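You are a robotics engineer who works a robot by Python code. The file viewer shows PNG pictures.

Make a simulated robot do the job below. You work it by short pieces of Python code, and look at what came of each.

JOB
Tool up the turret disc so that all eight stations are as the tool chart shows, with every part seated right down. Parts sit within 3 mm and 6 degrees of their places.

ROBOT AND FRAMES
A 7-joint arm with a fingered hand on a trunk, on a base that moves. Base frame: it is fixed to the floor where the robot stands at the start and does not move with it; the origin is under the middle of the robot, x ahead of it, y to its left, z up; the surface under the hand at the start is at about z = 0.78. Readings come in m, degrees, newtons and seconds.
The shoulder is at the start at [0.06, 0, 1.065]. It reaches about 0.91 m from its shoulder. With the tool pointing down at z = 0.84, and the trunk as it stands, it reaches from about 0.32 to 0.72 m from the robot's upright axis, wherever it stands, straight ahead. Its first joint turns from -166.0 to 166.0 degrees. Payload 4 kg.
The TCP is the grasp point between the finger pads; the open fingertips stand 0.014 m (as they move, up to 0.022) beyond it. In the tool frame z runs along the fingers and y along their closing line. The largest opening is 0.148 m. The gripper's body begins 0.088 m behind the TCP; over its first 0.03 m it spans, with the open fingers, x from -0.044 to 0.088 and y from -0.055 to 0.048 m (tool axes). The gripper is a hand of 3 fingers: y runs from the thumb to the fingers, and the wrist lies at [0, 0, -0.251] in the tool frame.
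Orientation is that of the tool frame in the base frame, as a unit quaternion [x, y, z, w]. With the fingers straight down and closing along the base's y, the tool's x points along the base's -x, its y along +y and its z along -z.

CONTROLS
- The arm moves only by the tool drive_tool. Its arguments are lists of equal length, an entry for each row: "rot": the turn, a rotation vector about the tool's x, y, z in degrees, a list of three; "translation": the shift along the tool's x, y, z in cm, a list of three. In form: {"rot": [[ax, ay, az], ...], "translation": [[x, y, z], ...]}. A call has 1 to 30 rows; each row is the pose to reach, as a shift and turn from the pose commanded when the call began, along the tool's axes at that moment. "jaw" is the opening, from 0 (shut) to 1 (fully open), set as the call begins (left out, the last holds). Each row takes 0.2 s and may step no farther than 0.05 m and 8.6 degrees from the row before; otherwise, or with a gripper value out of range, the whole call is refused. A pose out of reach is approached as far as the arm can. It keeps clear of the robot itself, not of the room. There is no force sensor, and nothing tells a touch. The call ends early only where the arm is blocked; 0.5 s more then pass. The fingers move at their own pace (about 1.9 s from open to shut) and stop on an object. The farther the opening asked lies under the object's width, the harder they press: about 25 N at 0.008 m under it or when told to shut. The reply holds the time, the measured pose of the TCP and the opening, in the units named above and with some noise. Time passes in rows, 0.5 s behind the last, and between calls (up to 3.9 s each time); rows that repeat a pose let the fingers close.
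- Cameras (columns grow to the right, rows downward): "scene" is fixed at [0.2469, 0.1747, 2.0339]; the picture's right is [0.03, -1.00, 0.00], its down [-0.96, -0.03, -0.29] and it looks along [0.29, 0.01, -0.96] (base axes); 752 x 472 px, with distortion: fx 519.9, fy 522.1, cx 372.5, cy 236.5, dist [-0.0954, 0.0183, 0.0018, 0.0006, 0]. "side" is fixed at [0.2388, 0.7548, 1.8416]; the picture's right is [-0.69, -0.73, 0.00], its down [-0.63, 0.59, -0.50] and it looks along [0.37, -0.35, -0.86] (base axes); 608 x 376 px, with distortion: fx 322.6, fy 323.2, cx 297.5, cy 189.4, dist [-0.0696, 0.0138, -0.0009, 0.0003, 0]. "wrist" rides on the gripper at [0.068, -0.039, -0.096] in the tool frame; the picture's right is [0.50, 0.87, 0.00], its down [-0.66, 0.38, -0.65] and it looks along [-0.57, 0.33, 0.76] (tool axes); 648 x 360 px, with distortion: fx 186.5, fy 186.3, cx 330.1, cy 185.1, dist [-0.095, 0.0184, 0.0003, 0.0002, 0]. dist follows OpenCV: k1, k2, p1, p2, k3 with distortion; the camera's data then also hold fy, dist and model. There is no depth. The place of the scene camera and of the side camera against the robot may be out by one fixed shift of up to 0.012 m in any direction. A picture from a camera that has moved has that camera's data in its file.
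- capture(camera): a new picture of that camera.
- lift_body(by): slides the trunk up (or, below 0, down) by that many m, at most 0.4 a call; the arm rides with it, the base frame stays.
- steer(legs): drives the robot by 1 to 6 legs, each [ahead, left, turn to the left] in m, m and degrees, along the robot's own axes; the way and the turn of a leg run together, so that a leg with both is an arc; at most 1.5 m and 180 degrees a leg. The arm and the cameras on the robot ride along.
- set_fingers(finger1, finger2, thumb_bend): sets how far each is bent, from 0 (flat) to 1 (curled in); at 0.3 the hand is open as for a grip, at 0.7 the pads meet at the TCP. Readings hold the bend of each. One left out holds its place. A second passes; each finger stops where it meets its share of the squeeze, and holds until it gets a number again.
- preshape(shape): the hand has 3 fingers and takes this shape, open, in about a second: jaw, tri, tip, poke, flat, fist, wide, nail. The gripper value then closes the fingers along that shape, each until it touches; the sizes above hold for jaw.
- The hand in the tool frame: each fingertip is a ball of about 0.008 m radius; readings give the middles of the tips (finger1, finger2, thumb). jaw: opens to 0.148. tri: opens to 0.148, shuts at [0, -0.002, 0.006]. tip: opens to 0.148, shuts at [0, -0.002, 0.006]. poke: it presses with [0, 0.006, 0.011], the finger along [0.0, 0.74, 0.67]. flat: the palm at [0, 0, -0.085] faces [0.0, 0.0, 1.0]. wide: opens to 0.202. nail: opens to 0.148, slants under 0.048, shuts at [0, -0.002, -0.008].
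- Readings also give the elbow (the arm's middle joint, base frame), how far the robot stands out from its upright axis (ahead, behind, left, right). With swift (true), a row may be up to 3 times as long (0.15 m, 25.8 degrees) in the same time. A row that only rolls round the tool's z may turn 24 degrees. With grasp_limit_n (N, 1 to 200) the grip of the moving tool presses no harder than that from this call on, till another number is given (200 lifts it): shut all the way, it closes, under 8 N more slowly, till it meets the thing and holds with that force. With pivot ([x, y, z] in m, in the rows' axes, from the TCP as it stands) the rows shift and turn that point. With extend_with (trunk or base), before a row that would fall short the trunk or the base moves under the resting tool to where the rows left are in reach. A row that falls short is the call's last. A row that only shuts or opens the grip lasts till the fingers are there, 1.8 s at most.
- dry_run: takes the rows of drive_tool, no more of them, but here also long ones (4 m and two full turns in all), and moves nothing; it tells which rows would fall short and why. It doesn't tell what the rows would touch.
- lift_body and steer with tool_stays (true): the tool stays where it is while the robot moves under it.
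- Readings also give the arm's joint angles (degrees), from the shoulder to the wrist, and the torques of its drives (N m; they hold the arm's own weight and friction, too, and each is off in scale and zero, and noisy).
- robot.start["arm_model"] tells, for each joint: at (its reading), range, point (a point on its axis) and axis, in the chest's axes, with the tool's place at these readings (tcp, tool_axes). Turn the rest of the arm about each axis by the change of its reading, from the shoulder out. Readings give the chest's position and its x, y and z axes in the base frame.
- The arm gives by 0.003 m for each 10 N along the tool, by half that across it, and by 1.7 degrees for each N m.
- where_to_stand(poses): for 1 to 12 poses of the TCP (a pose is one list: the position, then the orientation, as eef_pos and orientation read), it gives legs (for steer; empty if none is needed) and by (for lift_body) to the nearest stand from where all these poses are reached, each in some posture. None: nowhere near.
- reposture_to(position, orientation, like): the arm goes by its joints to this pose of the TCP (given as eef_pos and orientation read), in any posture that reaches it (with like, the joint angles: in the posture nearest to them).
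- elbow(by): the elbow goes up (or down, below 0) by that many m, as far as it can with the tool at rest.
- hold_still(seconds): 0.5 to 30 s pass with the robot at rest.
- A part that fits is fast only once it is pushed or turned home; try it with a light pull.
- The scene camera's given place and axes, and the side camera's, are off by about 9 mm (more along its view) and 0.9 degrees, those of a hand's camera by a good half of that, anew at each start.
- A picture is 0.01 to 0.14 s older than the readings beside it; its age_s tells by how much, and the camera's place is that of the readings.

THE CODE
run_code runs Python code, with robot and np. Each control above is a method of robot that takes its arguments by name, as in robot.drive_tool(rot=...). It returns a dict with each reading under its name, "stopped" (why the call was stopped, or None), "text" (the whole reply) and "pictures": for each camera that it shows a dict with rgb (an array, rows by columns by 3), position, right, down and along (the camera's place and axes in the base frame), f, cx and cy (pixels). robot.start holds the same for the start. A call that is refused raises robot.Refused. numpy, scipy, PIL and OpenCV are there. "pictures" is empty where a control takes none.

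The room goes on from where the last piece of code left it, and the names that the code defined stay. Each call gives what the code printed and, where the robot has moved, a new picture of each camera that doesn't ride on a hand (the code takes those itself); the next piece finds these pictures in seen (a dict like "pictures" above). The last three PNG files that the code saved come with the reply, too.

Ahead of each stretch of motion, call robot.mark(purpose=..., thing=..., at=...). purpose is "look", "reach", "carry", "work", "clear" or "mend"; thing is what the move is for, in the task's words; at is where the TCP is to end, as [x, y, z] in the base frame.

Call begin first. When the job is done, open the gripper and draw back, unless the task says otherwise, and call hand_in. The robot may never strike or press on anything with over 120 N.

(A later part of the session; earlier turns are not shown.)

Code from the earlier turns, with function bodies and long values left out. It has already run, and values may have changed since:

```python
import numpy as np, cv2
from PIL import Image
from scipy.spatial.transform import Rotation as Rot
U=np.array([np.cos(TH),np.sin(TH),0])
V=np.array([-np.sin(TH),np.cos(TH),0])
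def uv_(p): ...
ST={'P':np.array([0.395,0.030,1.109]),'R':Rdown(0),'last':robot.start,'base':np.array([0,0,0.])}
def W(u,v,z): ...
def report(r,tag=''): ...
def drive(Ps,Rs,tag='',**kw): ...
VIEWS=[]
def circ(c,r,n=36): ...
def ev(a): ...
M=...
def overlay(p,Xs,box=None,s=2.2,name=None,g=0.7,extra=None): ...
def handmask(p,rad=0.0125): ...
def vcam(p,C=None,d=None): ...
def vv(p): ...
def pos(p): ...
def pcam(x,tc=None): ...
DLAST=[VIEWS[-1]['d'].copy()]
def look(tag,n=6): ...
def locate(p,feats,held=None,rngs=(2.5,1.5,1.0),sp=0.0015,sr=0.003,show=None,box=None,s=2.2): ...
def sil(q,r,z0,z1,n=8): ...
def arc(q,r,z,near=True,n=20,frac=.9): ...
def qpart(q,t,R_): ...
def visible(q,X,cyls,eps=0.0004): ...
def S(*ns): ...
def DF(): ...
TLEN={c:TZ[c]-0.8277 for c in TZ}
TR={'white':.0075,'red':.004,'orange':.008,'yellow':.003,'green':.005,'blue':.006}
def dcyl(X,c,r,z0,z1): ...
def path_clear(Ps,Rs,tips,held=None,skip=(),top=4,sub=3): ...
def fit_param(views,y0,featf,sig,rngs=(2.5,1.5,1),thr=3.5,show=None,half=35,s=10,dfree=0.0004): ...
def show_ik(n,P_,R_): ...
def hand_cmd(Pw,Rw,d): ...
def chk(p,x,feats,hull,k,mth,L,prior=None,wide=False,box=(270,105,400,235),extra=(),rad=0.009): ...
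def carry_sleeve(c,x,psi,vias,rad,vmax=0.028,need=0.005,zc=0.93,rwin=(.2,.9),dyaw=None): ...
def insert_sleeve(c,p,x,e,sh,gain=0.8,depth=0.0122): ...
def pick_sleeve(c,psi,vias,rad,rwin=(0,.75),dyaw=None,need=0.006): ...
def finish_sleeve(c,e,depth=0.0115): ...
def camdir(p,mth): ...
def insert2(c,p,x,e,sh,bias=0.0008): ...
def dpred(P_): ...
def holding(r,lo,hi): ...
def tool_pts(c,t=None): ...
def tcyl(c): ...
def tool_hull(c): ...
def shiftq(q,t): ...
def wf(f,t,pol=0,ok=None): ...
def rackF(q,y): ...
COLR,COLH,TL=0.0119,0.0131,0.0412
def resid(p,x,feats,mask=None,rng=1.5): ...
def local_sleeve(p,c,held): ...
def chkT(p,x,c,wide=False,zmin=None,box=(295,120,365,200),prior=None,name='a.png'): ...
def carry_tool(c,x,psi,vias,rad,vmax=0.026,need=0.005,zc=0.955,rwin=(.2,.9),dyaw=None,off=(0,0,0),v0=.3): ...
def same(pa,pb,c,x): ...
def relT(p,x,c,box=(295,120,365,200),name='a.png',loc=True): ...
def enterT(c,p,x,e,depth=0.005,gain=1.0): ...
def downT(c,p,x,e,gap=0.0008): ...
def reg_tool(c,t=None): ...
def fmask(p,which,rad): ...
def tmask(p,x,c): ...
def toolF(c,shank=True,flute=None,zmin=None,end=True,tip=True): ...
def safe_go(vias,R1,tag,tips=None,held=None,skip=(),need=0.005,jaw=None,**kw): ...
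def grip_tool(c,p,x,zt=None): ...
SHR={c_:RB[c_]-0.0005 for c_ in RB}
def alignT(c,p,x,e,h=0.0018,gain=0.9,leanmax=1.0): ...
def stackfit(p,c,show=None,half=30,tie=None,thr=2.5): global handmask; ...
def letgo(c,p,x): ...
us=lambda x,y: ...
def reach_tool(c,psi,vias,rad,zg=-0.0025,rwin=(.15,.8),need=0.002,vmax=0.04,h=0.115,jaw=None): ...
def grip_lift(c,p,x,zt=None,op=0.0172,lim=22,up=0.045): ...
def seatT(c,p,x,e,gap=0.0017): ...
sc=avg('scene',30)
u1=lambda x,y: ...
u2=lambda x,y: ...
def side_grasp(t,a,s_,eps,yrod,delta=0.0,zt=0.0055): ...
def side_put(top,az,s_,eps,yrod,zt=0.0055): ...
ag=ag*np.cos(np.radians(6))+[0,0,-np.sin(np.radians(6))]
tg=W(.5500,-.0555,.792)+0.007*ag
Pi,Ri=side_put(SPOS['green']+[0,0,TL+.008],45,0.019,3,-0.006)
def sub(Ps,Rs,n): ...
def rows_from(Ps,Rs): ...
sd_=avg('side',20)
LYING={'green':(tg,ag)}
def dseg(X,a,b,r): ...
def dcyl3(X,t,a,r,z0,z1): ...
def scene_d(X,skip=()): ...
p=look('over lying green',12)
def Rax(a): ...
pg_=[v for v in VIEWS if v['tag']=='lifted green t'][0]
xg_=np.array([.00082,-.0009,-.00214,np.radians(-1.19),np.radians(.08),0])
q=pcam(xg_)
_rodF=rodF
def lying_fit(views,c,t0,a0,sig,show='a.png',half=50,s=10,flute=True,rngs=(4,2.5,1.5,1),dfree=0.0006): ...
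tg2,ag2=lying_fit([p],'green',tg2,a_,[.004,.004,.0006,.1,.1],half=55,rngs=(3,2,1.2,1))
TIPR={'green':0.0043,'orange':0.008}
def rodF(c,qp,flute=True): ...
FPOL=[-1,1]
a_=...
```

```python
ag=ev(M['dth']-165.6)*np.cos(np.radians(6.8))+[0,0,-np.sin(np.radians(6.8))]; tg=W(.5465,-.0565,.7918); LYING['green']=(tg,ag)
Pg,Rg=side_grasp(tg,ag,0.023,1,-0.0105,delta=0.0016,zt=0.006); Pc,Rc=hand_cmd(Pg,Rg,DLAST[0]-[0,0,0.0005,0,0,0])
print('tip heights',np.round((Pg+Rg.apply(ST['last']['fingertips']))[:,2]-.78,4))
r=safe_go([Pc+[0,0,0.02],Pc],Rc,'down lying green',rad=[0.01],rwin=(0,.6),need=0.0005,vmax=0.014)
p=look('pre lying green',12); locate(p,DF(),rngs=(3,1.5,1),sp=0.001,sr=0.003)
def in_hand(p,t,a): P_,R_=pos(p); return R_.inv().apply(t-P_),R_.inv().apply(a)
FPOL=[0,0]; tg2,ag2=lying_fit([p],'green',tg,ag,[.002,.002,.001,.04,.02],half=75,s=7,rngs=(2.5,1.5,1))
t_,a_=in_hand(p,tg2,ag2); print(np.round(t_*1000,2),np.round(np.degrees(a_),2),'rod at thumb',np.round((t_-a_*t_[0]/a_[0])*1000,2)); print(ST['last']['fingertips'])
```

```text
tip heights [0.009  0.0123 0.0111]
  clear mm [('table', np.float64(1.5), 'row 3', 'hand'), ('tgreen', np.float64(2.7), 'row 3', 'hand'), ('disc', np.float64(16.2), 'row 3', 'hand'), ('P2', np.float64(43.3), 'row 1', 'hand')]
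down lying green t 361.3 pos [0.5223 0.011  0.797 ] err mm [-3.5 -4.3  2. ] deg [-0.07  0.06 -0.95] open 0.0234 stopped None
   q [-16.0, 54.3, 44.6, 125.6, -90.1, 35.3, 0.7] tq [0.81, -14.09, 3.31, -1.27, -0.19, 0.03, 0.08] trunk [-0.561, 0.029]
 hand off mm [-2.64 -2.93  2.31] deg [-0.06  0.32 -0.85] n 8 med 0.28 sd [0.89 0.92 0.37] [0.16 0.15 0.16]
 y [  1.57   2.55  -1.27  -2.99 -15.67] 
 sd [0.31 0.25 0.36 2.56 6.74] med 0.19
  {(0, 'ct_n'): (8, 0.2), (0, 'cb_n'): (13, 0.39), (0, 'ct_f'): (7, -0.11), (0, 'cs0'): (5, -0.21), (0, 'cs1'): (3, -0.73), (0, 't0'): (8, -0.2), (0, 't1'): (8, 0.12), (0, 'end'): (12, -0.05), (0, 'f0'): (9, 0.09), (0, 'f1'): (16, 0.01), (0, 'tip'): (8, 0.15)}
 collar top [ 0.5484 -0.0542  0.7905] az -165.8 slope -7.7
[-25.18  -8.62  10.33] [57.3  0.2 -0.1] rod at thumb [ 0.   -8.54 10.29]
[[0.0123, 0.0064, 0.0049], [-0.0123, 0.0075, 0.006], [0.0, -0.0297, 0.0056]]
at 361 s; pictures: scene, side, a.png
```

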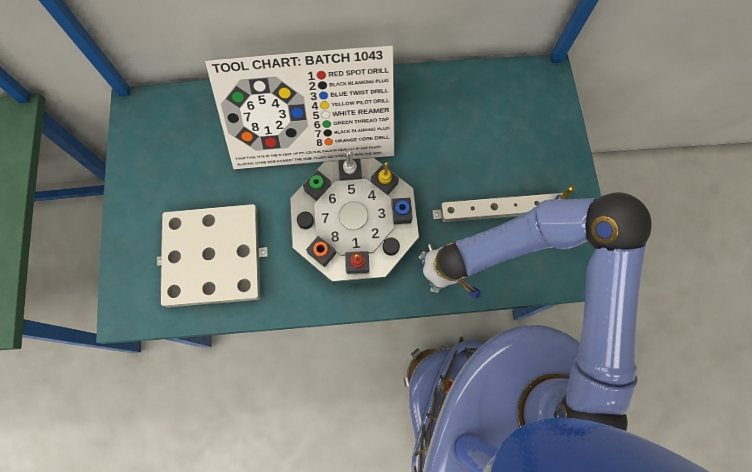

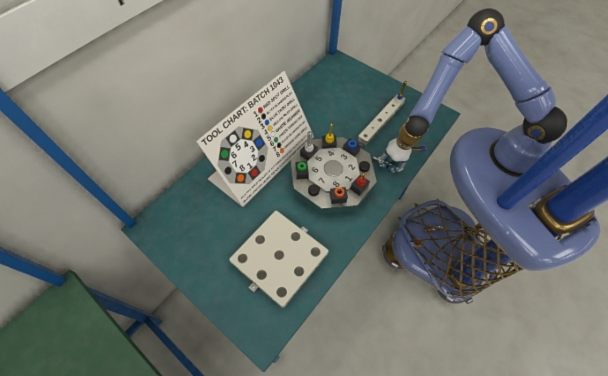

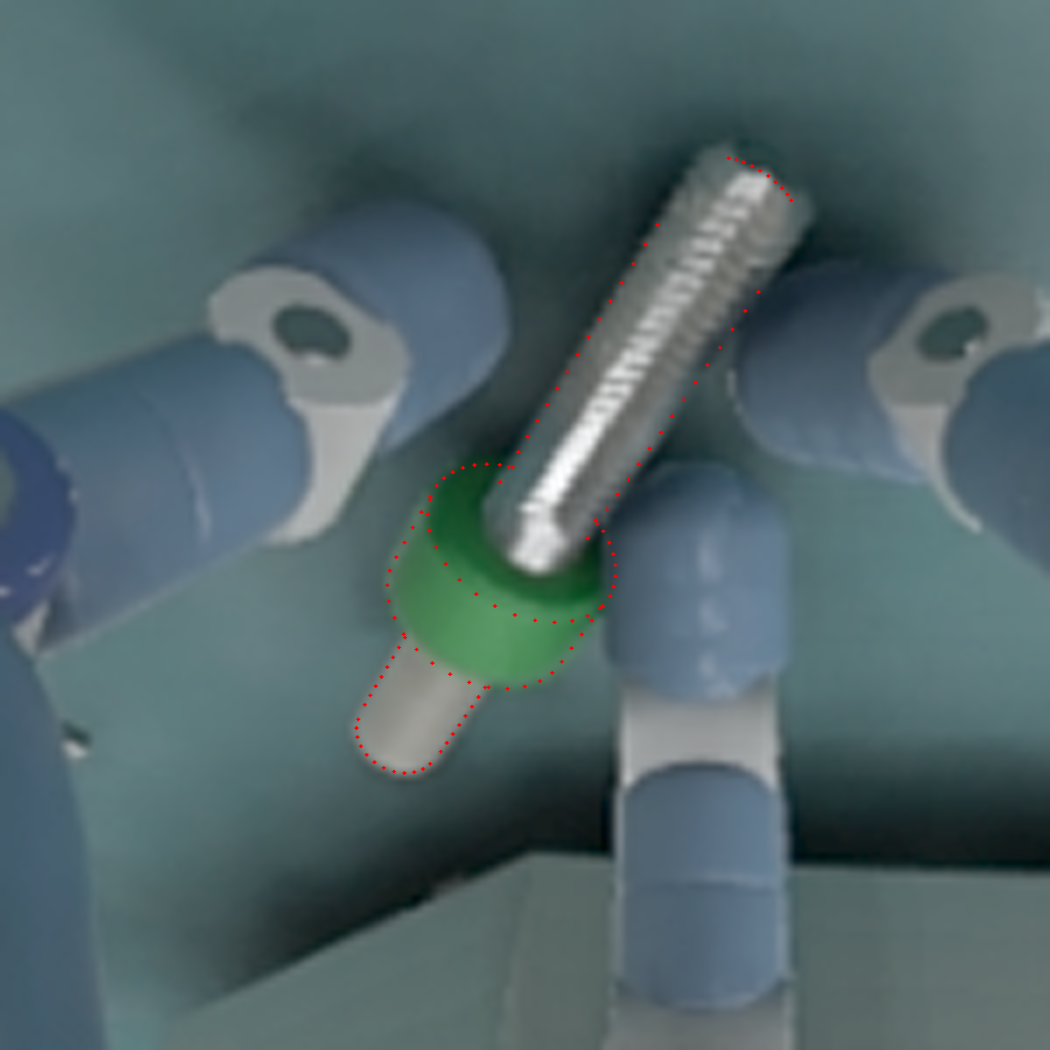

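```python
Pn=ST['P']+ST['R'].apply([-0.001,0,0])+[0,0,-0.0026]
r=drive([Pn+[0,0,0.001],Pn],[ST['R']]*2,'settle',grasp_limit_n=200); print(r['fingertips'])
p=look('pre lying green 2',8); p['d']=DLAST[0].copy()
tg2,ag2=lying_fit([p],'green',tg2,ag2,[.002,.002,.002,.04,.02],half=75,s=7,rngs=(2.5,1.5,1))
t_,a_=in_hand(p,tg2,ag2); print(np.round(t_*1000,2),np.round(np.degrees(a_),2))
r=robot.set_fingers(finger1=0.685,finger2=0.685,thumb_bend=0.655); report(r,'pinch green'); print(r['fingertips'],r['bend'])
p=look('held lying green',10)
tg3,ag3=lying_fit([p],'green',tg2+ST['R'].apply([0,0.002,0]),ag2,[.003,.003,.003,.06,.06],half=75,s=7,rngs=(3,2,1.2,1),show='b.png')
t_,a_=in_hand(p,tg3,ag3); print(np.round(t_*1000,2),np.round(np.degrees(a_),2),'rod at thumb',np.round((t_-a_*t_[0]/a_[0])*1000,2))
```

```text
settle t 362.2 pos [0.5224 0.0134 0.7968] err mm [-4.3 -2.3  4.2] deg [-0.07  0.06 -0.95] open 0.0226 stopped None
   q [-16.1, 54.5, 44.5, 125.2, -89.8, 35.4, 0.3] tq [0.94, -12.41, 2.39, -1.74, -0.17, -0.05, 0.02] trunk [-0.561, 0.029]
[[0.0115, 0.0056, 0.0056], [-0.0123, 0.0075, 0.006], [0.0, -0.0297, 0.0056]]
 y [  0.78  -0.14  -2.62  -2.55 -13.5 ] 
 sd [0.28 0.22 0.32 2.51 6.12] med 0.18
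  {(0, 'ct_n'): (8, 0.07), (0, 'cb_n'): (13, 0.18), (0, 'ct_f'): (6, 0.03), (0, 'cs0'): (4, -0.22), (0, 'cs1'): (5, -0.65), (0, 't0'): (8, -0.2), (0, 't1'): (8, 0.17), (0, 'end'): (12, -0.01), (0, 'f0'): (10, 0.07), (0, 'f1'): (16, 0.09), (0, 'tip'): (9, 0.06)}
 collar top [ 0.5491 -0.0544  0.7879] az -166.0 slope -8.5
[-24.84  -9.06  10.44] [57.29  0.34  0.68]
pinch green t 363.5 pos [0.5219 0.0132 0.7965] err mm [-4.8 -2.5  3.9] deg [-0.09  0.17 -0.95] open 0.0095 stopped None
   q [-16.1, 54.5, 44.5, 125.2, -89.8, 35.4, 0.3] tq [0.38, -11.38, 2.07, -1.81, -0.43, -0.14, 0.1] trunk [-0.561, 0.029]
[[0.0105, 0.0056, 0.0052], [-0.0091, 0.0073, 0.0062], [0.0, -0.0164, 0.004]] [0.68, 0.68, 0.64]
 y [ 1.88  3.92 -2.87 49.78 -1.23] 
 sd [0.39 0.37 0.45 5.49 7.97] med 0.20
  {(0, 'ct_n'): (6, 0.12), (0, 'cb_n'): (8, 0.08), (0, 't0'): (8, -0.52), (0, 't1'): (8, 0.24), (0, 'end'): (12, 0.03), (0, 'f0'): (1, 0.25), (0, 'f1'): (1, -0.39), (0, 'tip'): (7, 0.04)}
 collar top [ 0.5509 -0.0488  0.785 ] az -163.1 slope -8.5
[-27.58  -4.09  13.72] [57.24 -2.51  0.75] rod at thumb [ 0.   -5.3  14.08]
at 363 s; pictures: scene, side, a.png, b.png
```

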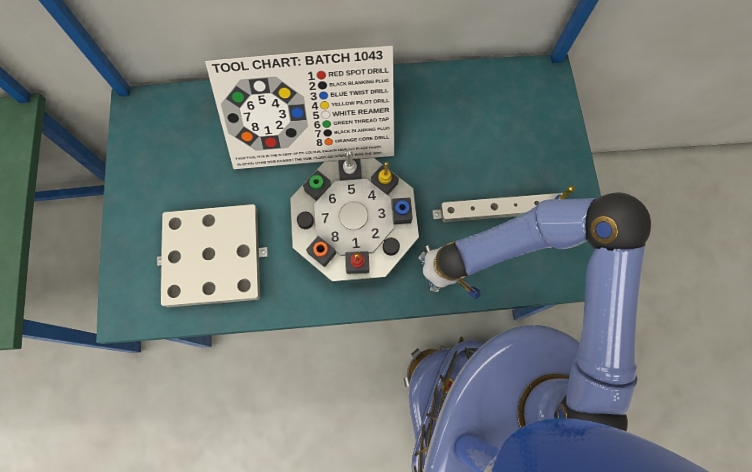

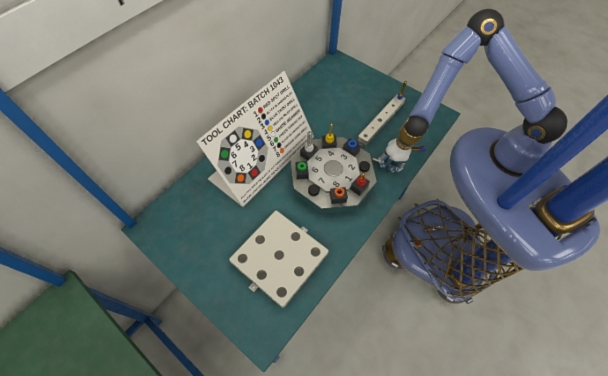

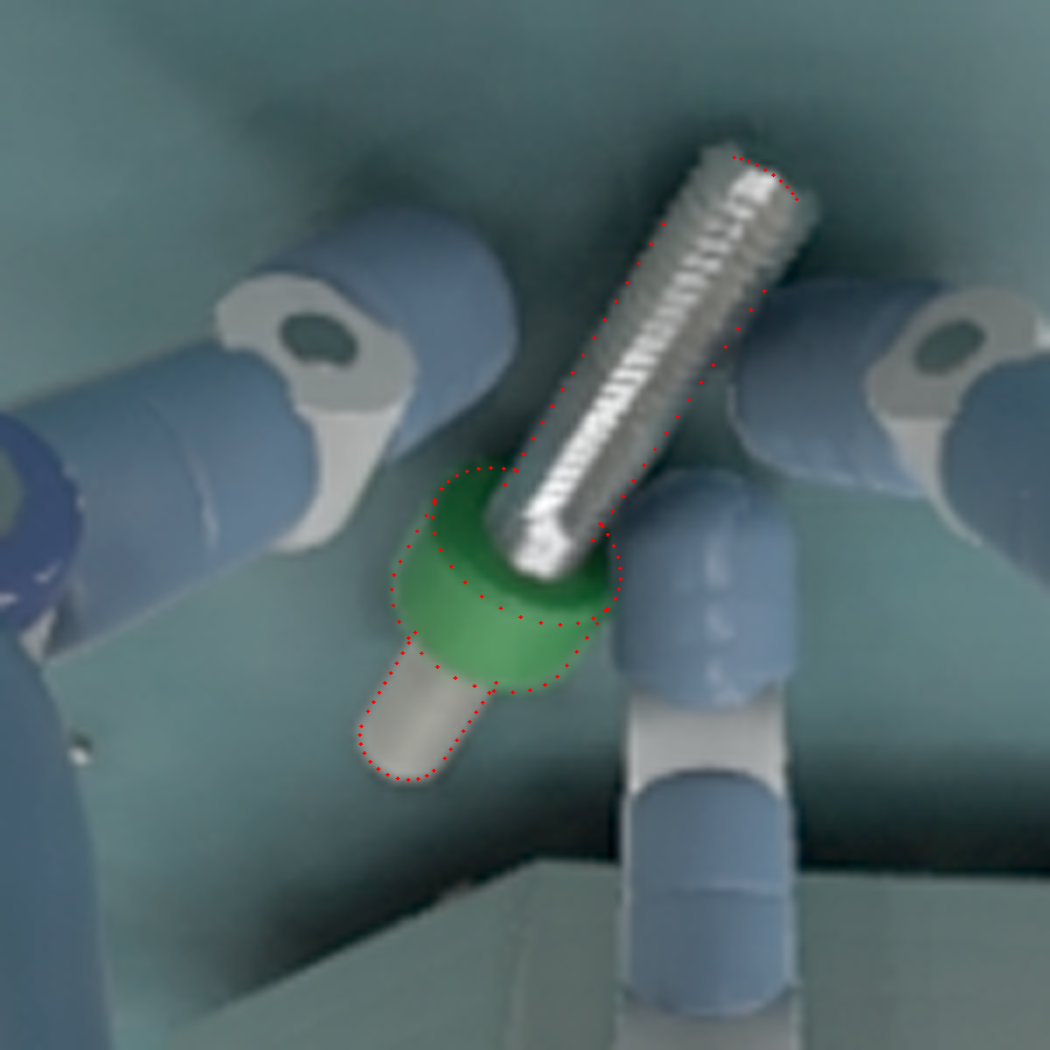

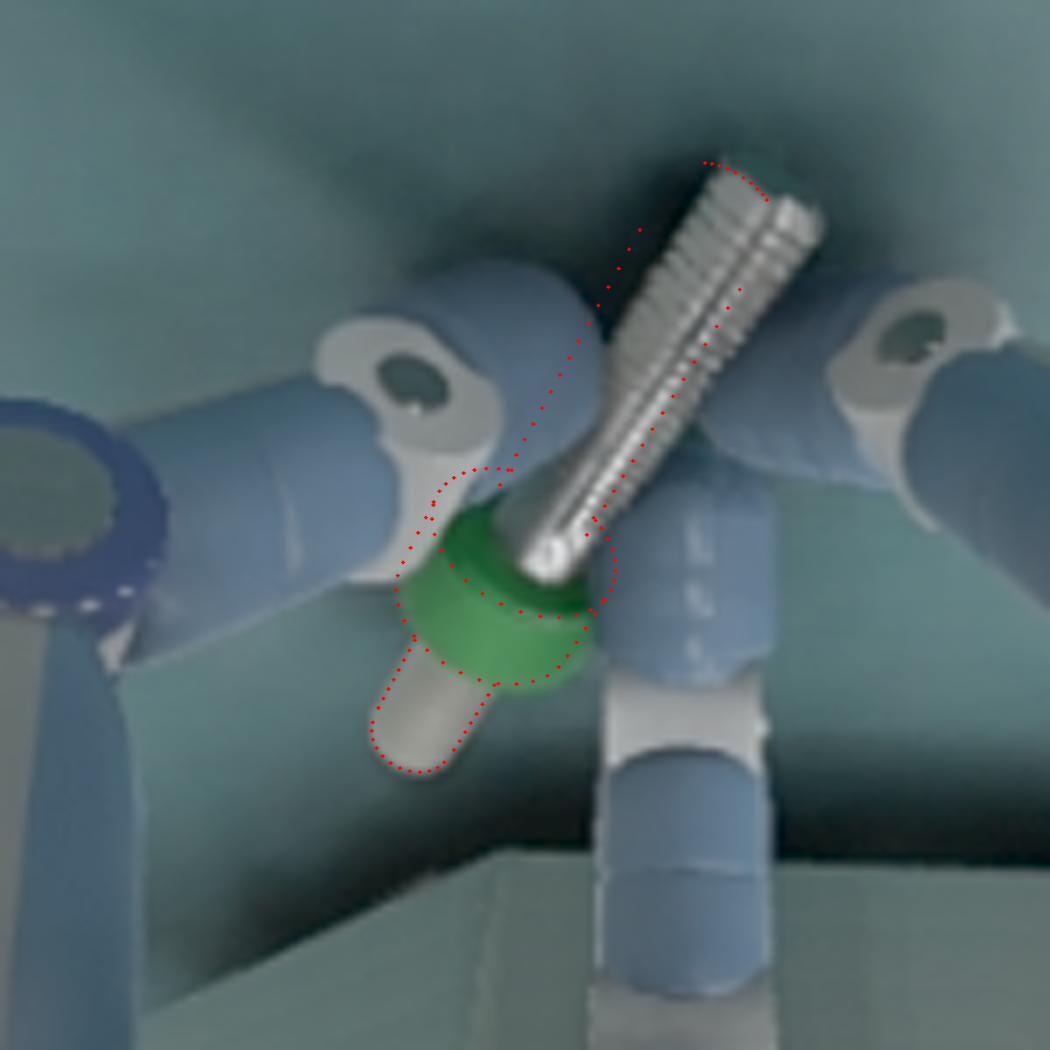

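```python
phl=p
robot.mark(purpose='mend',thing='green thread tap for station 6',at=Pi.tolist())
r=drive([ST['P']+[0,0,z] for z in(.003,.008,.014,.018)],[ST['R']]*4,'lift lying green'); print(r['fingertips'],r['bend'])
p=look('lifted lying green',14); pll=p
a=overlay(vv(phl),[],box=(270,105,380,225),s=8,g=.6); b=overlay(vv(p),[],box=(270,105,380,225),s=8,g=.6); Image.fromarray(np.hstack([a,b])).save('a.png')
```

```text
lift lying green t 364.8 pos [0.5234 0.0122 0.8109] err mm [-3.3 -3.5  0.3] deg [ 0.07 -0.03 -0.94] open 0.0099 stopped None
   q [-15.1, 52.2, 46.2, 125.8, -86.4, 35.7, -2.2] tq [0.45, -13.4, 3.74, -1.74, -0.1, -0.04, 0.04] trunk [-0.561, 0.029]
[[0.0098, 0.0052, 0.0053], [-0.0098, 0.0065, 0.0058], [-0.0005, -0.0165, 0.0051]] [0.68, 0.68, 0.64]
at 365 s; pictures: scene, side, a.png
```

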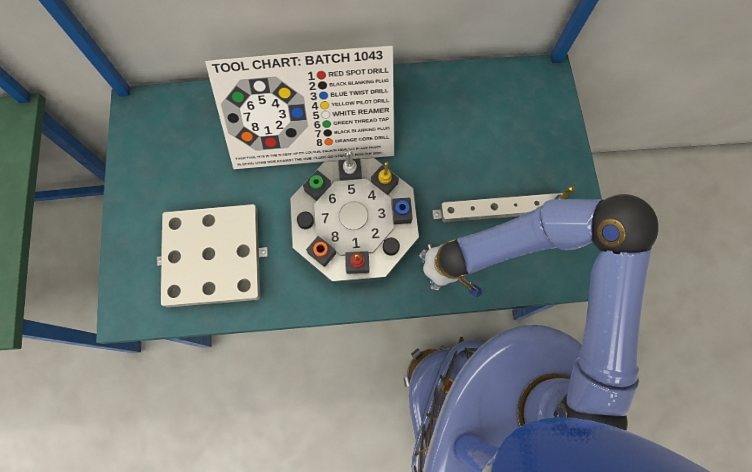

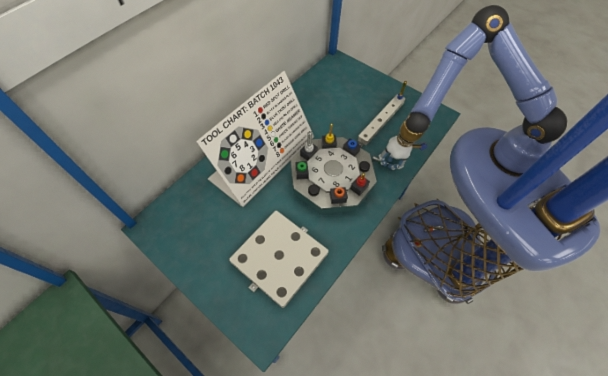

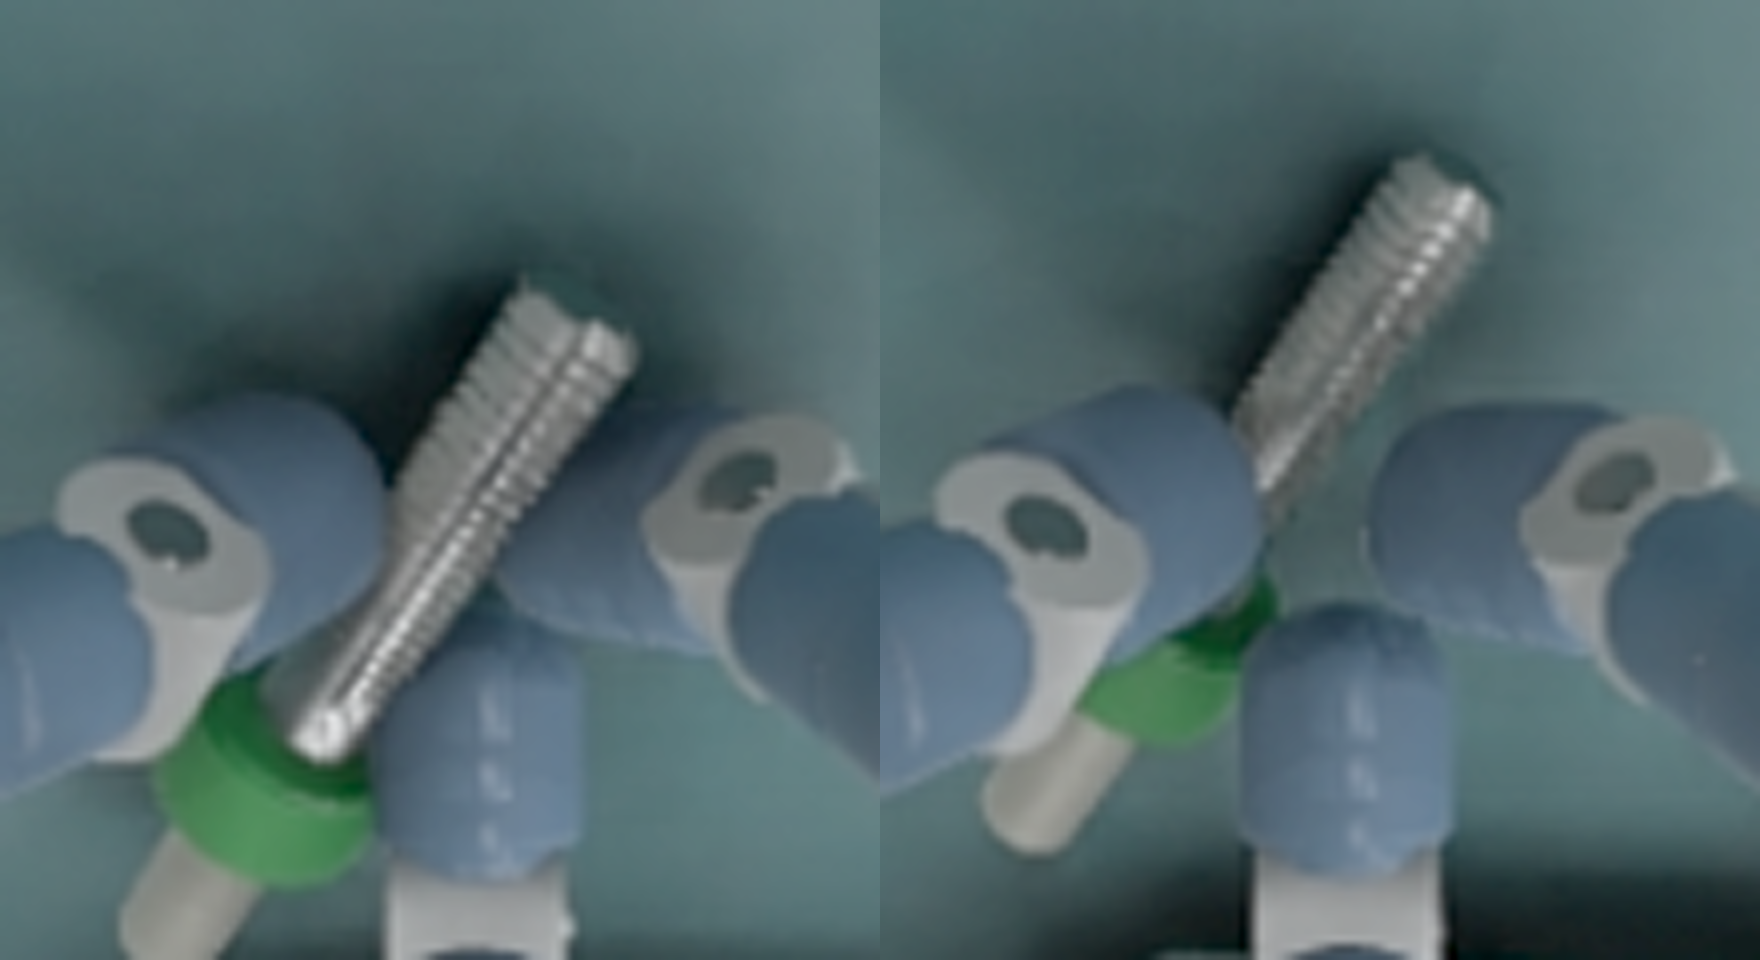

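```python
robot.mark(purpose='mend',thing='green thread tap dropped on the bench',at=(tg-0.007*ag+[0,0,0.008]).tolist())
r=robot.set_fingers(thumb_bend=0.50); report(r,'thumb open'); print(r['fingertips'],r['bend'])
p=look('over lying green 2',12); locate(p,DF(),rngs=(3,1.5,1),sp=0.001,sr=0.002,show='b.png',box=(200,180,500,330),s=4)
FPOL=[0,0]
def lying_fit(views,c,t0,a0,sig,show='a.png',half=50,s=10,flute=True,rngs=(4,2.5,1.5,1),dfree=0.0006,rad=0.0092):
    global handmask
    h=np.cross([0,0,1.],a0); h/=np.linalg.norm(h); w=np.cross(a0,h)
    def pose(y): a=a0+y[3]*h+y[4]*w; return t0+y[:3],a/np.linalg.norm(a)
    def FF(q,y):
        t,a=pose(y); R_=Rax(a); return {k:(t+R_.apply(f[0]),R_.apply(f[1]),f[2],f[3]) for k,f in rodF(c,qpart(q,t,R_),flute).items()}
    hm_=handmask; handmask=lambda p_,r_=0: hm_(p_,rad)
    try: y=fit_param(views,np.zeros(5),FF,sig,rngs=rngs,show=show,half=half,s=s,dfree=dfree)
    finally: handmask=hm_
    t,a=pose(y); print(' collar top',np.round(uv_(t),4),'az %.1f slope %.1f'%(np.degrees(np.arctan2(a@V,a@U)),np.degrees(np.arcsin(a[2])))); return t,a
tg2,ag2=lying_fit([p],'green',tg+0.003*V+0.001*U,ag,[.003,.003,.002,.06,.02],half=70,s=7,rngs=(4,2.5,1.5,1))
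t_,a_=in_hand(p,tg2,ag2); print(np.round(t_*1000,2),np.round(np.degrees(a_),2))
```

```text
thumb open t 365.7 pos [0.5234 0.0121 0.8107] err mm [-3.3 -3.6  0.1] deg [ 0.07 -0.03 -0.94] open 0.0367 stopped None
   q [-15.1, 52.2, 46.2, 125.8, -86.4, 35.7, -2.2] tq [0.36, -13.66, 3.59, -1.75, -0.17, -0.04, 0.06] trunk [-0.561, 0.029]
[[0.0098, 0.0052, 0.0053], [-0.0098, 0.0065, 0.0058], [0.0005, -0.0457, 0.0061]] [0.68, 0.68, 0.5]
 hand off mm [-2.38 -3.73  1.88] deg [-0.05  0.31 -0.87] n 13 med 0.21 sd [0.75 0.74 0.37] [0.11 0.09 0.11]
 y [ -0.17  -0.53  -1.76 -43.29 -24.17] 
 sd [0.27 0.22 0.36 2.75 7.21] med 0.15
  {(0, 'ct_n'): (8, 0.08), (0, 'cb_n'): (14, 0.13), (0, 'ct_f'): (10, -0.29), (0, 'cs0'): (2, 0.26), (0, 'cs1'): (4, -0.28), (0, 't0'): (9, -0.12), (0, 't1'): (9, 0.03), (0, 'end'): (12, -0.09), (0, 'f0'): (5, -0.16), (0, 'f1'): (16, -0.06), (0, 'tip'): (10, 0.13)}
 collar top [ 0.5473 -0.054   0.79  ] az -168.2 slope -8.2
[-21.12  -7.36  25.53] [57.24  2.48  0.38]
at 366 s; pictures: scene, side, b.png, a.png
```

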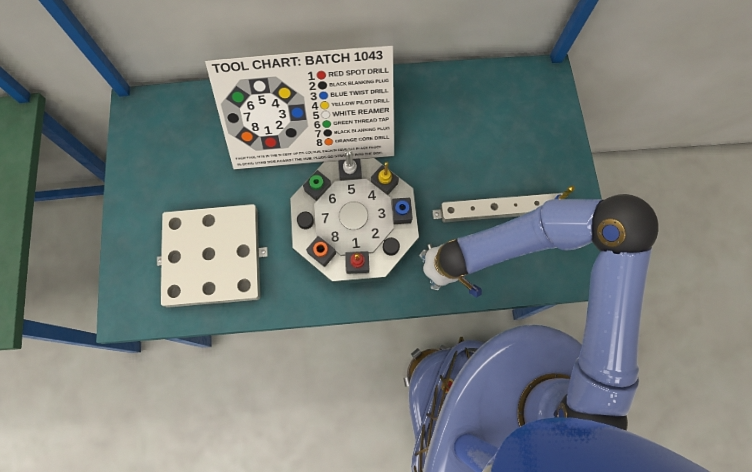

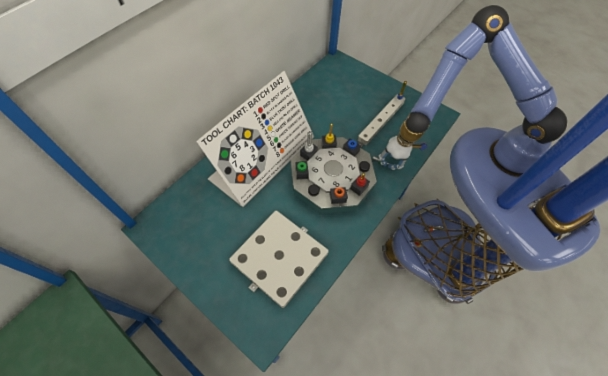

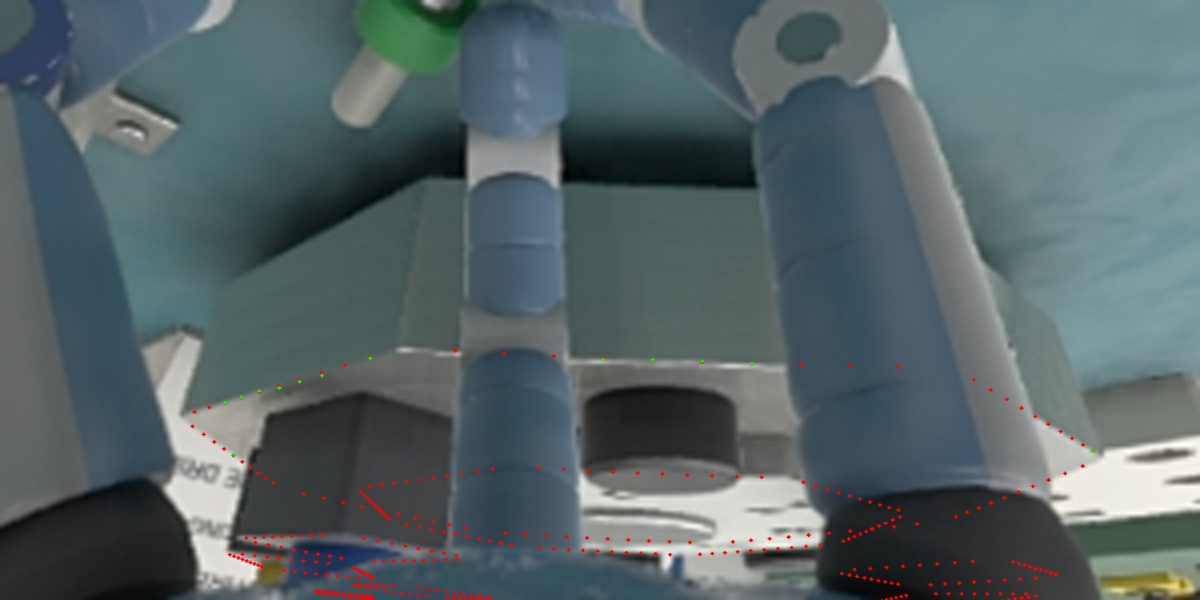

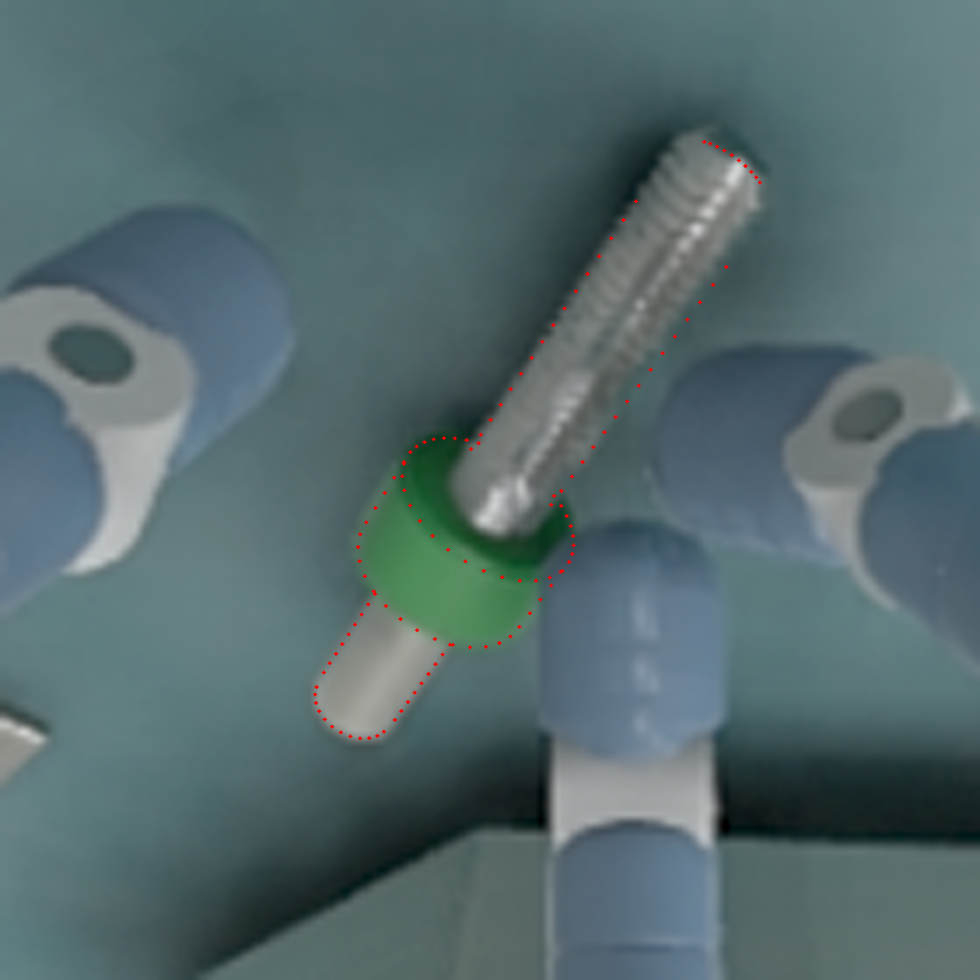

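```python
cam=vcam(p)['position']; k_=(0.7916-cam[2])/(tg2[2]-cam[2]); tg=cam+(tg2-cam)*k_; ag=ev(M['dth']-168.0)*np.cos(np.radians(7))+[0,0,-np.sin(np.radians(7))]; LYING['green']=(tg,ag); print(uv_(tg))
tips=ST['last']['fingertips']
for eps in(6,10,14):
    Pg,Rg=side_grasp(tg,ag,-0.0066,eps,-0.0145,delta=0.0004+(eps-6)*0.00017,zt=0.0057); print(eps,'tip heights',np.round((Pg+Rg.apply(tips))[:,2]-.7797,4))
    keep=ST['P'],ST['R']; ST['P'],ST['R']=Pg,Rg; path_clear([Pg],[Rg],tips); ST['P'],ST['R']=keep
```

```text
[ 0.5459 -0.0549  0.7916]
6 tip heights [0.0113 0.0152 0.0126]
  clear mm [('disc', np.float64(-4.9), 'row 0', 'hand'), ('tgreen', np.float64(0.5), 'row 0', 'hand'), ('table', np.float64(2.3), 'row 0', 'hand'), ('P2', np.float64(30.1), 'row 0', 'hand')]
10 tip heights [0.0113 0.0165 0.0132]
  clear mm [('disc', np.float64(-2.2), 'row 0', 'hand'), ('tgreen', np.float64(0.4), 'row 0', 'hand'), ('table', np.float64(2.4), 'row 0', 'hand'), ('P2', np.float64(31.0), 'row 0', 'hand')]
14 tip heights [0.0113 0.0179 0.0139]
  clear mm [('tgreen', np.float64(0.4), 'row 0', 'hand'), ('disc', np.float64(1.0), 'row 0', 'hand'), ('table', np.float64(2.4), 'row 0', 'hand'), ('P2', np.float64(32.2), 'row 0', 'hand')]
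at 366 s; pictures: none, as the robot has not moved
```

```python
_scene_d4=scene_d
def doct(X,ap,z0,z1):
    Y=X[:,:2]-[M['dx'],M['dy']]; N_=np.array([ev(M['dth']+45*i)[:2] for i in range(8)]); d=Y@N_.T-ap; j=d.argmax(1); n=N_[j]; tt=np.abs(Y[:,0]*-n[:,1]+Y[:,1]*n[:,0])-ap*np.tan(np.pi/8)
    dr=d.max(1); dr=np.where((dr>0)&(tt>0),np.hypot(dr,np.maximum(tt,0)),dr); dz=np.maximum(X[:,2]-z1,z0-X[:,2])
    return np.hypot(np.maximum(dr,0),np.maximum(dz,0))+np.minimum(np.maximum(dr,dz),0)
def scene_d(X,skip=()):
    D=_scene_d4(X,skip)
    if 'disc' in D: D['disc']=doct(X,0.1503,.7,M['dz'])
    if 'hub' in D: D['hub']=np.minimum(doct(X,0.0922,.7,0.8572),dcyl(X,[M['dx'],M['dy']],0.03,.7,0.861))
    return D
def side_grasp(t,a,s_,eps,yrod,delta=0.0,zt=0.0057,roll=0.0):
    n=np.array([0,0,-1.]); n=n-(n@a)*a; n/=np.linalg.norm(n); n=Rot.from_rotvec(a*np.radians(roll)).apply(n); e_=np.radians(eps)
    zh=np.cos(e_)*n-np.sin(e_)*a; xh=np.cos(e_)*a+np.sin(e_)*n; yh=np.cross(zh,xh)
    return t+s_*a-yrod*yh-(zt+delta)*zh,Rot.from_matrix(np.c_[xh,yh,zh])
tips2=[tips[0],tips[1],[0,-0.029,0.006]]
for eps,roll in((10,-6),(14,-5),(18,-5),(18,-7),(22,-7),(22,-9),(25,-9)):
    Pg,Rg=side_grasp(tg,ag,-0.0066,eps,-0.0145,delta=0.0006,roll=roll); print(eps,roll,'tip heights',np.round((Pg+Rg.apply(tips))[:,2]-.7797,4),'closed thumb %.4f'%((Pg+Rg.apply(tips2[2]))[2]-.7797))
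    keep=ST['P'],ST['R']; ST['P'],ST['R']=Pg,Rg; path_clear([Pg],[Rg],tips,top=3); ST['P'],ST['R']=keep
```

```text
10 -6 tip heights [0.0128 0.0182 0.0095] closed thumb 0.0115
  clear mm [('tgreen', np.float64(0.5), 'row 0', 'hand'), ('table', np.float64(1.5), 'row 0', 'hand'), ('disc', np.float64(4.3), 'row 0', 'hand')]
14 -5 tip heights [0.0118 0.0185 0.01  ] closed thumb 0.0117
  clear mm [('tgreen', np.float64(0.5), 'row 0', 'hand'), ('table', np.float64(2.0), 'row 0', 'hand'), ('disc', np.float64(7.2), 'row 0', 'hand')]
18 -5 tip heights [0.0112 0.0191 0.01  ] closed thumb 0.0117
  clear mm [('tgreen', np.float64(0.5), 'row 0', 'hand'), ('table', np.float64(2.0), 'row 0', 'hand'), ('disc', np.float64(10.7), 'row 0', 'hand')]
18 -7 tip heights [0.0119 0.0198 0.0089] closed thumb 0.0112
  clear mm [('tgreen', np.float64(0.5), 'row 0', 'hand'), ('table', np.float64(0.9), 'row 0', 'hand'), ('disc', np.float64(12.1), 'row 0', 'hand')]
22 -7 tip heights [0.0112 0.0204 0.0089] closed thumb 0.0112
  clear mm [('tgreen', np.float64(0.6), 'row 0', 'hand'), ('table', np.float64(0.9), 'row 0', 'hand'), ('disc', np.float64(15.4), 'row 0', 'hand')]
22 -9 tip heights [0.0119 0.0211 0.0078] closed thumb 0.0107
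  clear mm [('table', np.float64(-0.2), 'row 0', 'hand'), ('tgreen', np.float64(0.6), 'row 0', 'hand'), ('disc', np.float64(16.6), 'row 0', 'hand')]
25 -9 tip heights [0.0115 0.0215 0.0078] closed thumb 0.0107
  clear mm [('table', np.float64(-0.2), 'row 0', 'hand'), ('tgreen', np.float64(0.6), 'row 0', 'hand'), ('disc', np.float64(18.9), 'row 0', 'hand')]
at 366 s; pictures: none, as the robot has not moved
```

```python
EPS,ROLL=16,-4
Pg,Rg=side_grasp(tg,ag,-0.0066,EPS,-0.0182,delta=0.0012,roll=ROLL); d_=DLAST[0].copy(); d_[2]=0.002; Pc,Rc=hand_cmd(Pg,Rg,d_)
print('tip heights',np.round((Pg+Rg.apply(tips))[:,2]-.7797,4))
r=safe_go([Pc+[0,0,0.019]-0.004*U,Pc],Rc,'down collar',rad=[0.008],rwin=(0,.6),need=0.001,vmax=0.014); print(r['fingertips'])
p=look('pre collar green',12); p['d']=d_.copy()
tg2,ag2=lying_fit([p],'green',tg,ag,[.003,.003,.002,.05,.02],half=70,s=7,rngs=(3,2,1.2,1))
t_,a_=in_hand(p,tg2-0.0066*ag2,ag2); print('collar centre',np.round(t_*1000,2),np.round(np.degrees(a_),2))
```

```text
tip heights [0.012  0.0192 0.0113]
  clear mm [('table', np.float64(3.0), 'row 4', 'hand'), ('tgreen', np.float64(4.0), 'row 4', 'hand'), ('disc', np.float64(7.0), 'row 4', 'hand'), ('P2', np.float64(33.1), 'row 4', 'hand')]
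down collar t 367.0 pos [0.5462 0.0317 0.7994] err mm [-2.4 -3.   1.4] deg [-0.19  0.02 -0.73] open 0.0368 stopped None
   q [-14.6, 56.9, 45.1, 131.5, -126.1, 40.4, 33.9] tq [0.74, -13.43, 3.82, -0.64, -0.41, 0.2, 0.07] trunk [-0.561, 0.029]
[[0.0098, 0.0052, 0.0053], [-0.0098, 0.0065, 0.0058], [0.0005, -0.0457, 0.0061]]
 y [ 1.41  1.35 -0.53 -3.92 -9.85] 
 sd [0.28 0.2  0.23 2.25 4.76] med 0.21
  {(0, 'ct_n'): (7, 0.07), (0, 'cb_n'): (11, 0.18), (0, 'ct_f'): (8, -0.6), (0, 'cs0'): (5, -0.47), (0, 'cs1'): (5, -0.34), (0, 't0'): (7, -0.21), (0, 't1'): (7, 0.36), (0, 'end'): (12, -0.01), (0, 'f0'): (15, 0.01), (0, 'f1'): (16, 0.01), (0, 'tip'): (6, 0.28)}
 collar top [ 0.5474 -0.0537  0.7911] az -168.3 slope -7.6
collar centre [ -1.43 -17.46   8.07] [ 55.23   0.18 -15.24]
at 367 s; pictures: scene, side, a.png
```

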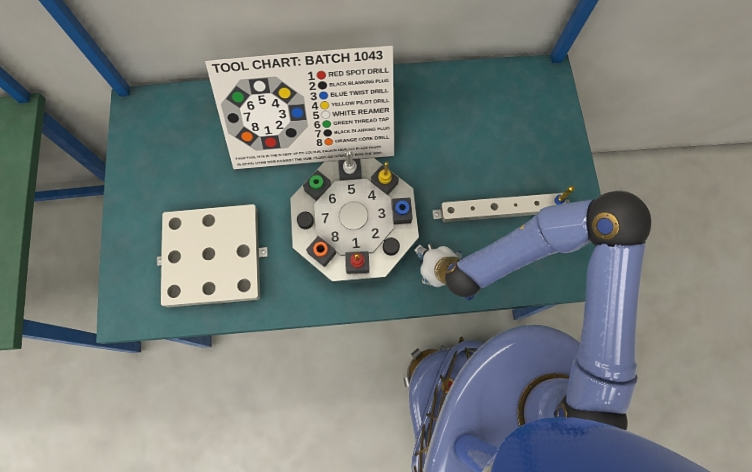

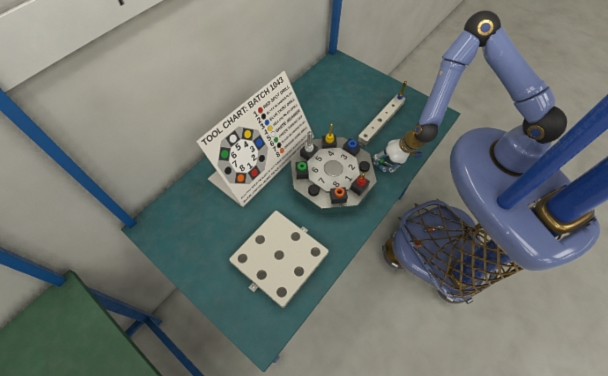

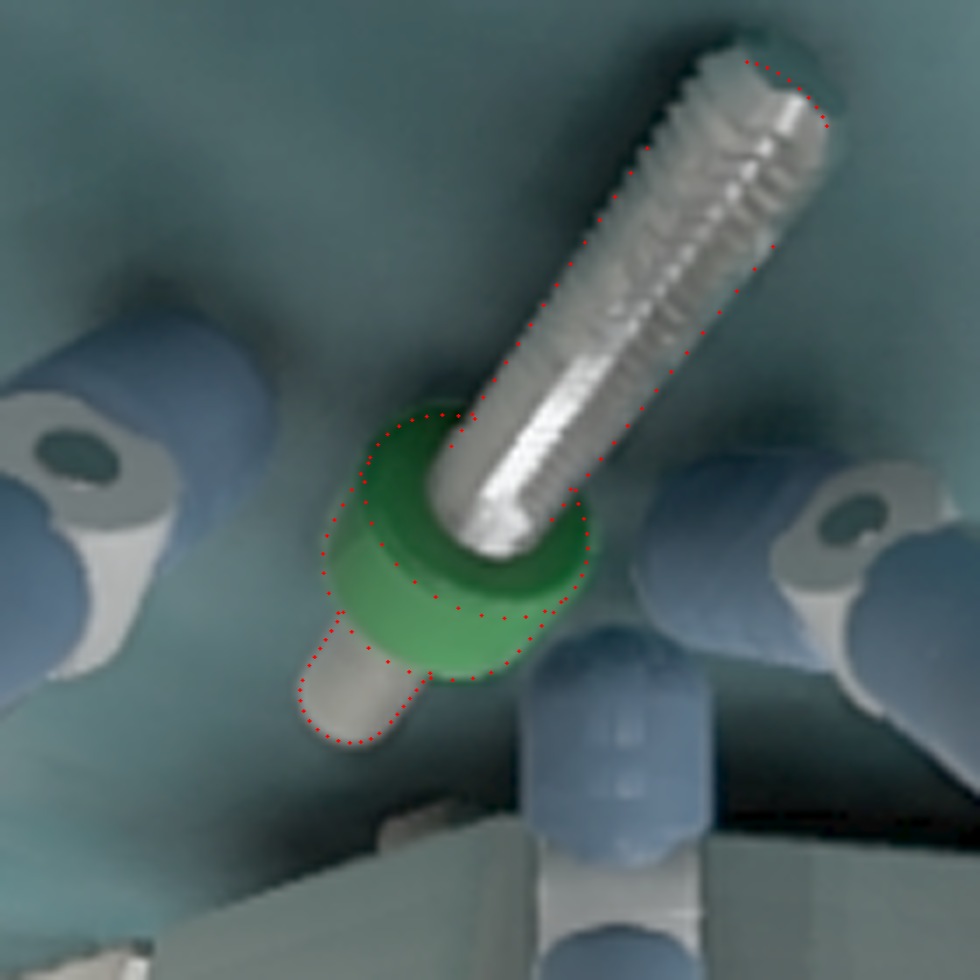

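```python
Pn=ST['P']+ST['R'].apply([-0.0008,-0.0032,0.0009])
r=drive([(ST['P']+Pn)/2,Pn],[ST['R']]*2,'to collar')
r=robot.set_fingers(finger1=0.688,finger2=0.688,thumb_bend=0.615); report(r,'pinch collar'); print(r['fingertips'],r['bend'])
phl=look('held collar green',8)
assert 0.017<r['opening']<0.028
robot.mark(purpose='mend',thing='green thread tap for station 6',at=Pi.tolist())
r=drive([ST['P']+[0,0,z]-0.15*z*U for z in(.003,.008,.014,.018)],[ST['R']]*4,'lift lying green'); print(r['fingertips'],r['bend'])
p=look('lifted lying green',14); pll=p
a=overlay(vv(phl),[],box=(260,95,380,225),s=7,g=.6); b=overlay(vv(p),[],box=(260,95,380,225),s=7,g=.6); Image.fromarray(np.hstack([a,b])).save('a.png')
```

```text
to collar t 367.9 pos [0.5483 0.0287 0.7992] err mm [-2.4 -3.4  1.9] deg [-0.38 -0.01 -0.88] open 0.0368 stopped None
   q [-14.3, 56.9, 44.9, 131.5, -126.4, 40.4, 33.8] tq [0.04, -13.58, 3.26, -0.8, -0.1, -0.1, 0.04] trunk [-0.561, 0.029]
pinch collar t 369.1 pos [0.5482 0.0286 0.7997] err mm [-2.5 -3.5  2.4] deg [-0.38 -0.01 -0.88] open 0.0225 stopped None
   q [-14.3, 56.8, 44.9, 131.5, -126.2, 40.3, 33.7] tq [0.65, -12.9, 3.42, -0.54, -0.17, -0.15, 0.06] trunk [-0.561, 0.029]
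[[0.0098, 0.0052, 0.0053], [-0.0098, 0.0065, 0.0058], [0.0, -0.0309, 0.0073]] [0.68, 0.68, 0.59]
lift lying green t 370.2 pos [0.5448 0.0294 0.8146] err mm [-3.2 -2.4 -0.7] deg [-0.2   0.13 -0.72] open 0.0218 stopped None
   q [-13.7, 53.5, 46.3, 132.9, -123.3, 39.0, 32.8] tq [0.4, -13.6, 3.27, -1.54, -0.28, 0.03, 0.0] trunk [-0.561, 0.029]
[[0.0098, 0.0052, 0.0053], [-0.0098, 0.0065, 0.0058], [0.0001, -0.0292, 0.0074]] [0.68, 0.68, 0.59]
at 370 s; pictures: scene, side, a.png
```

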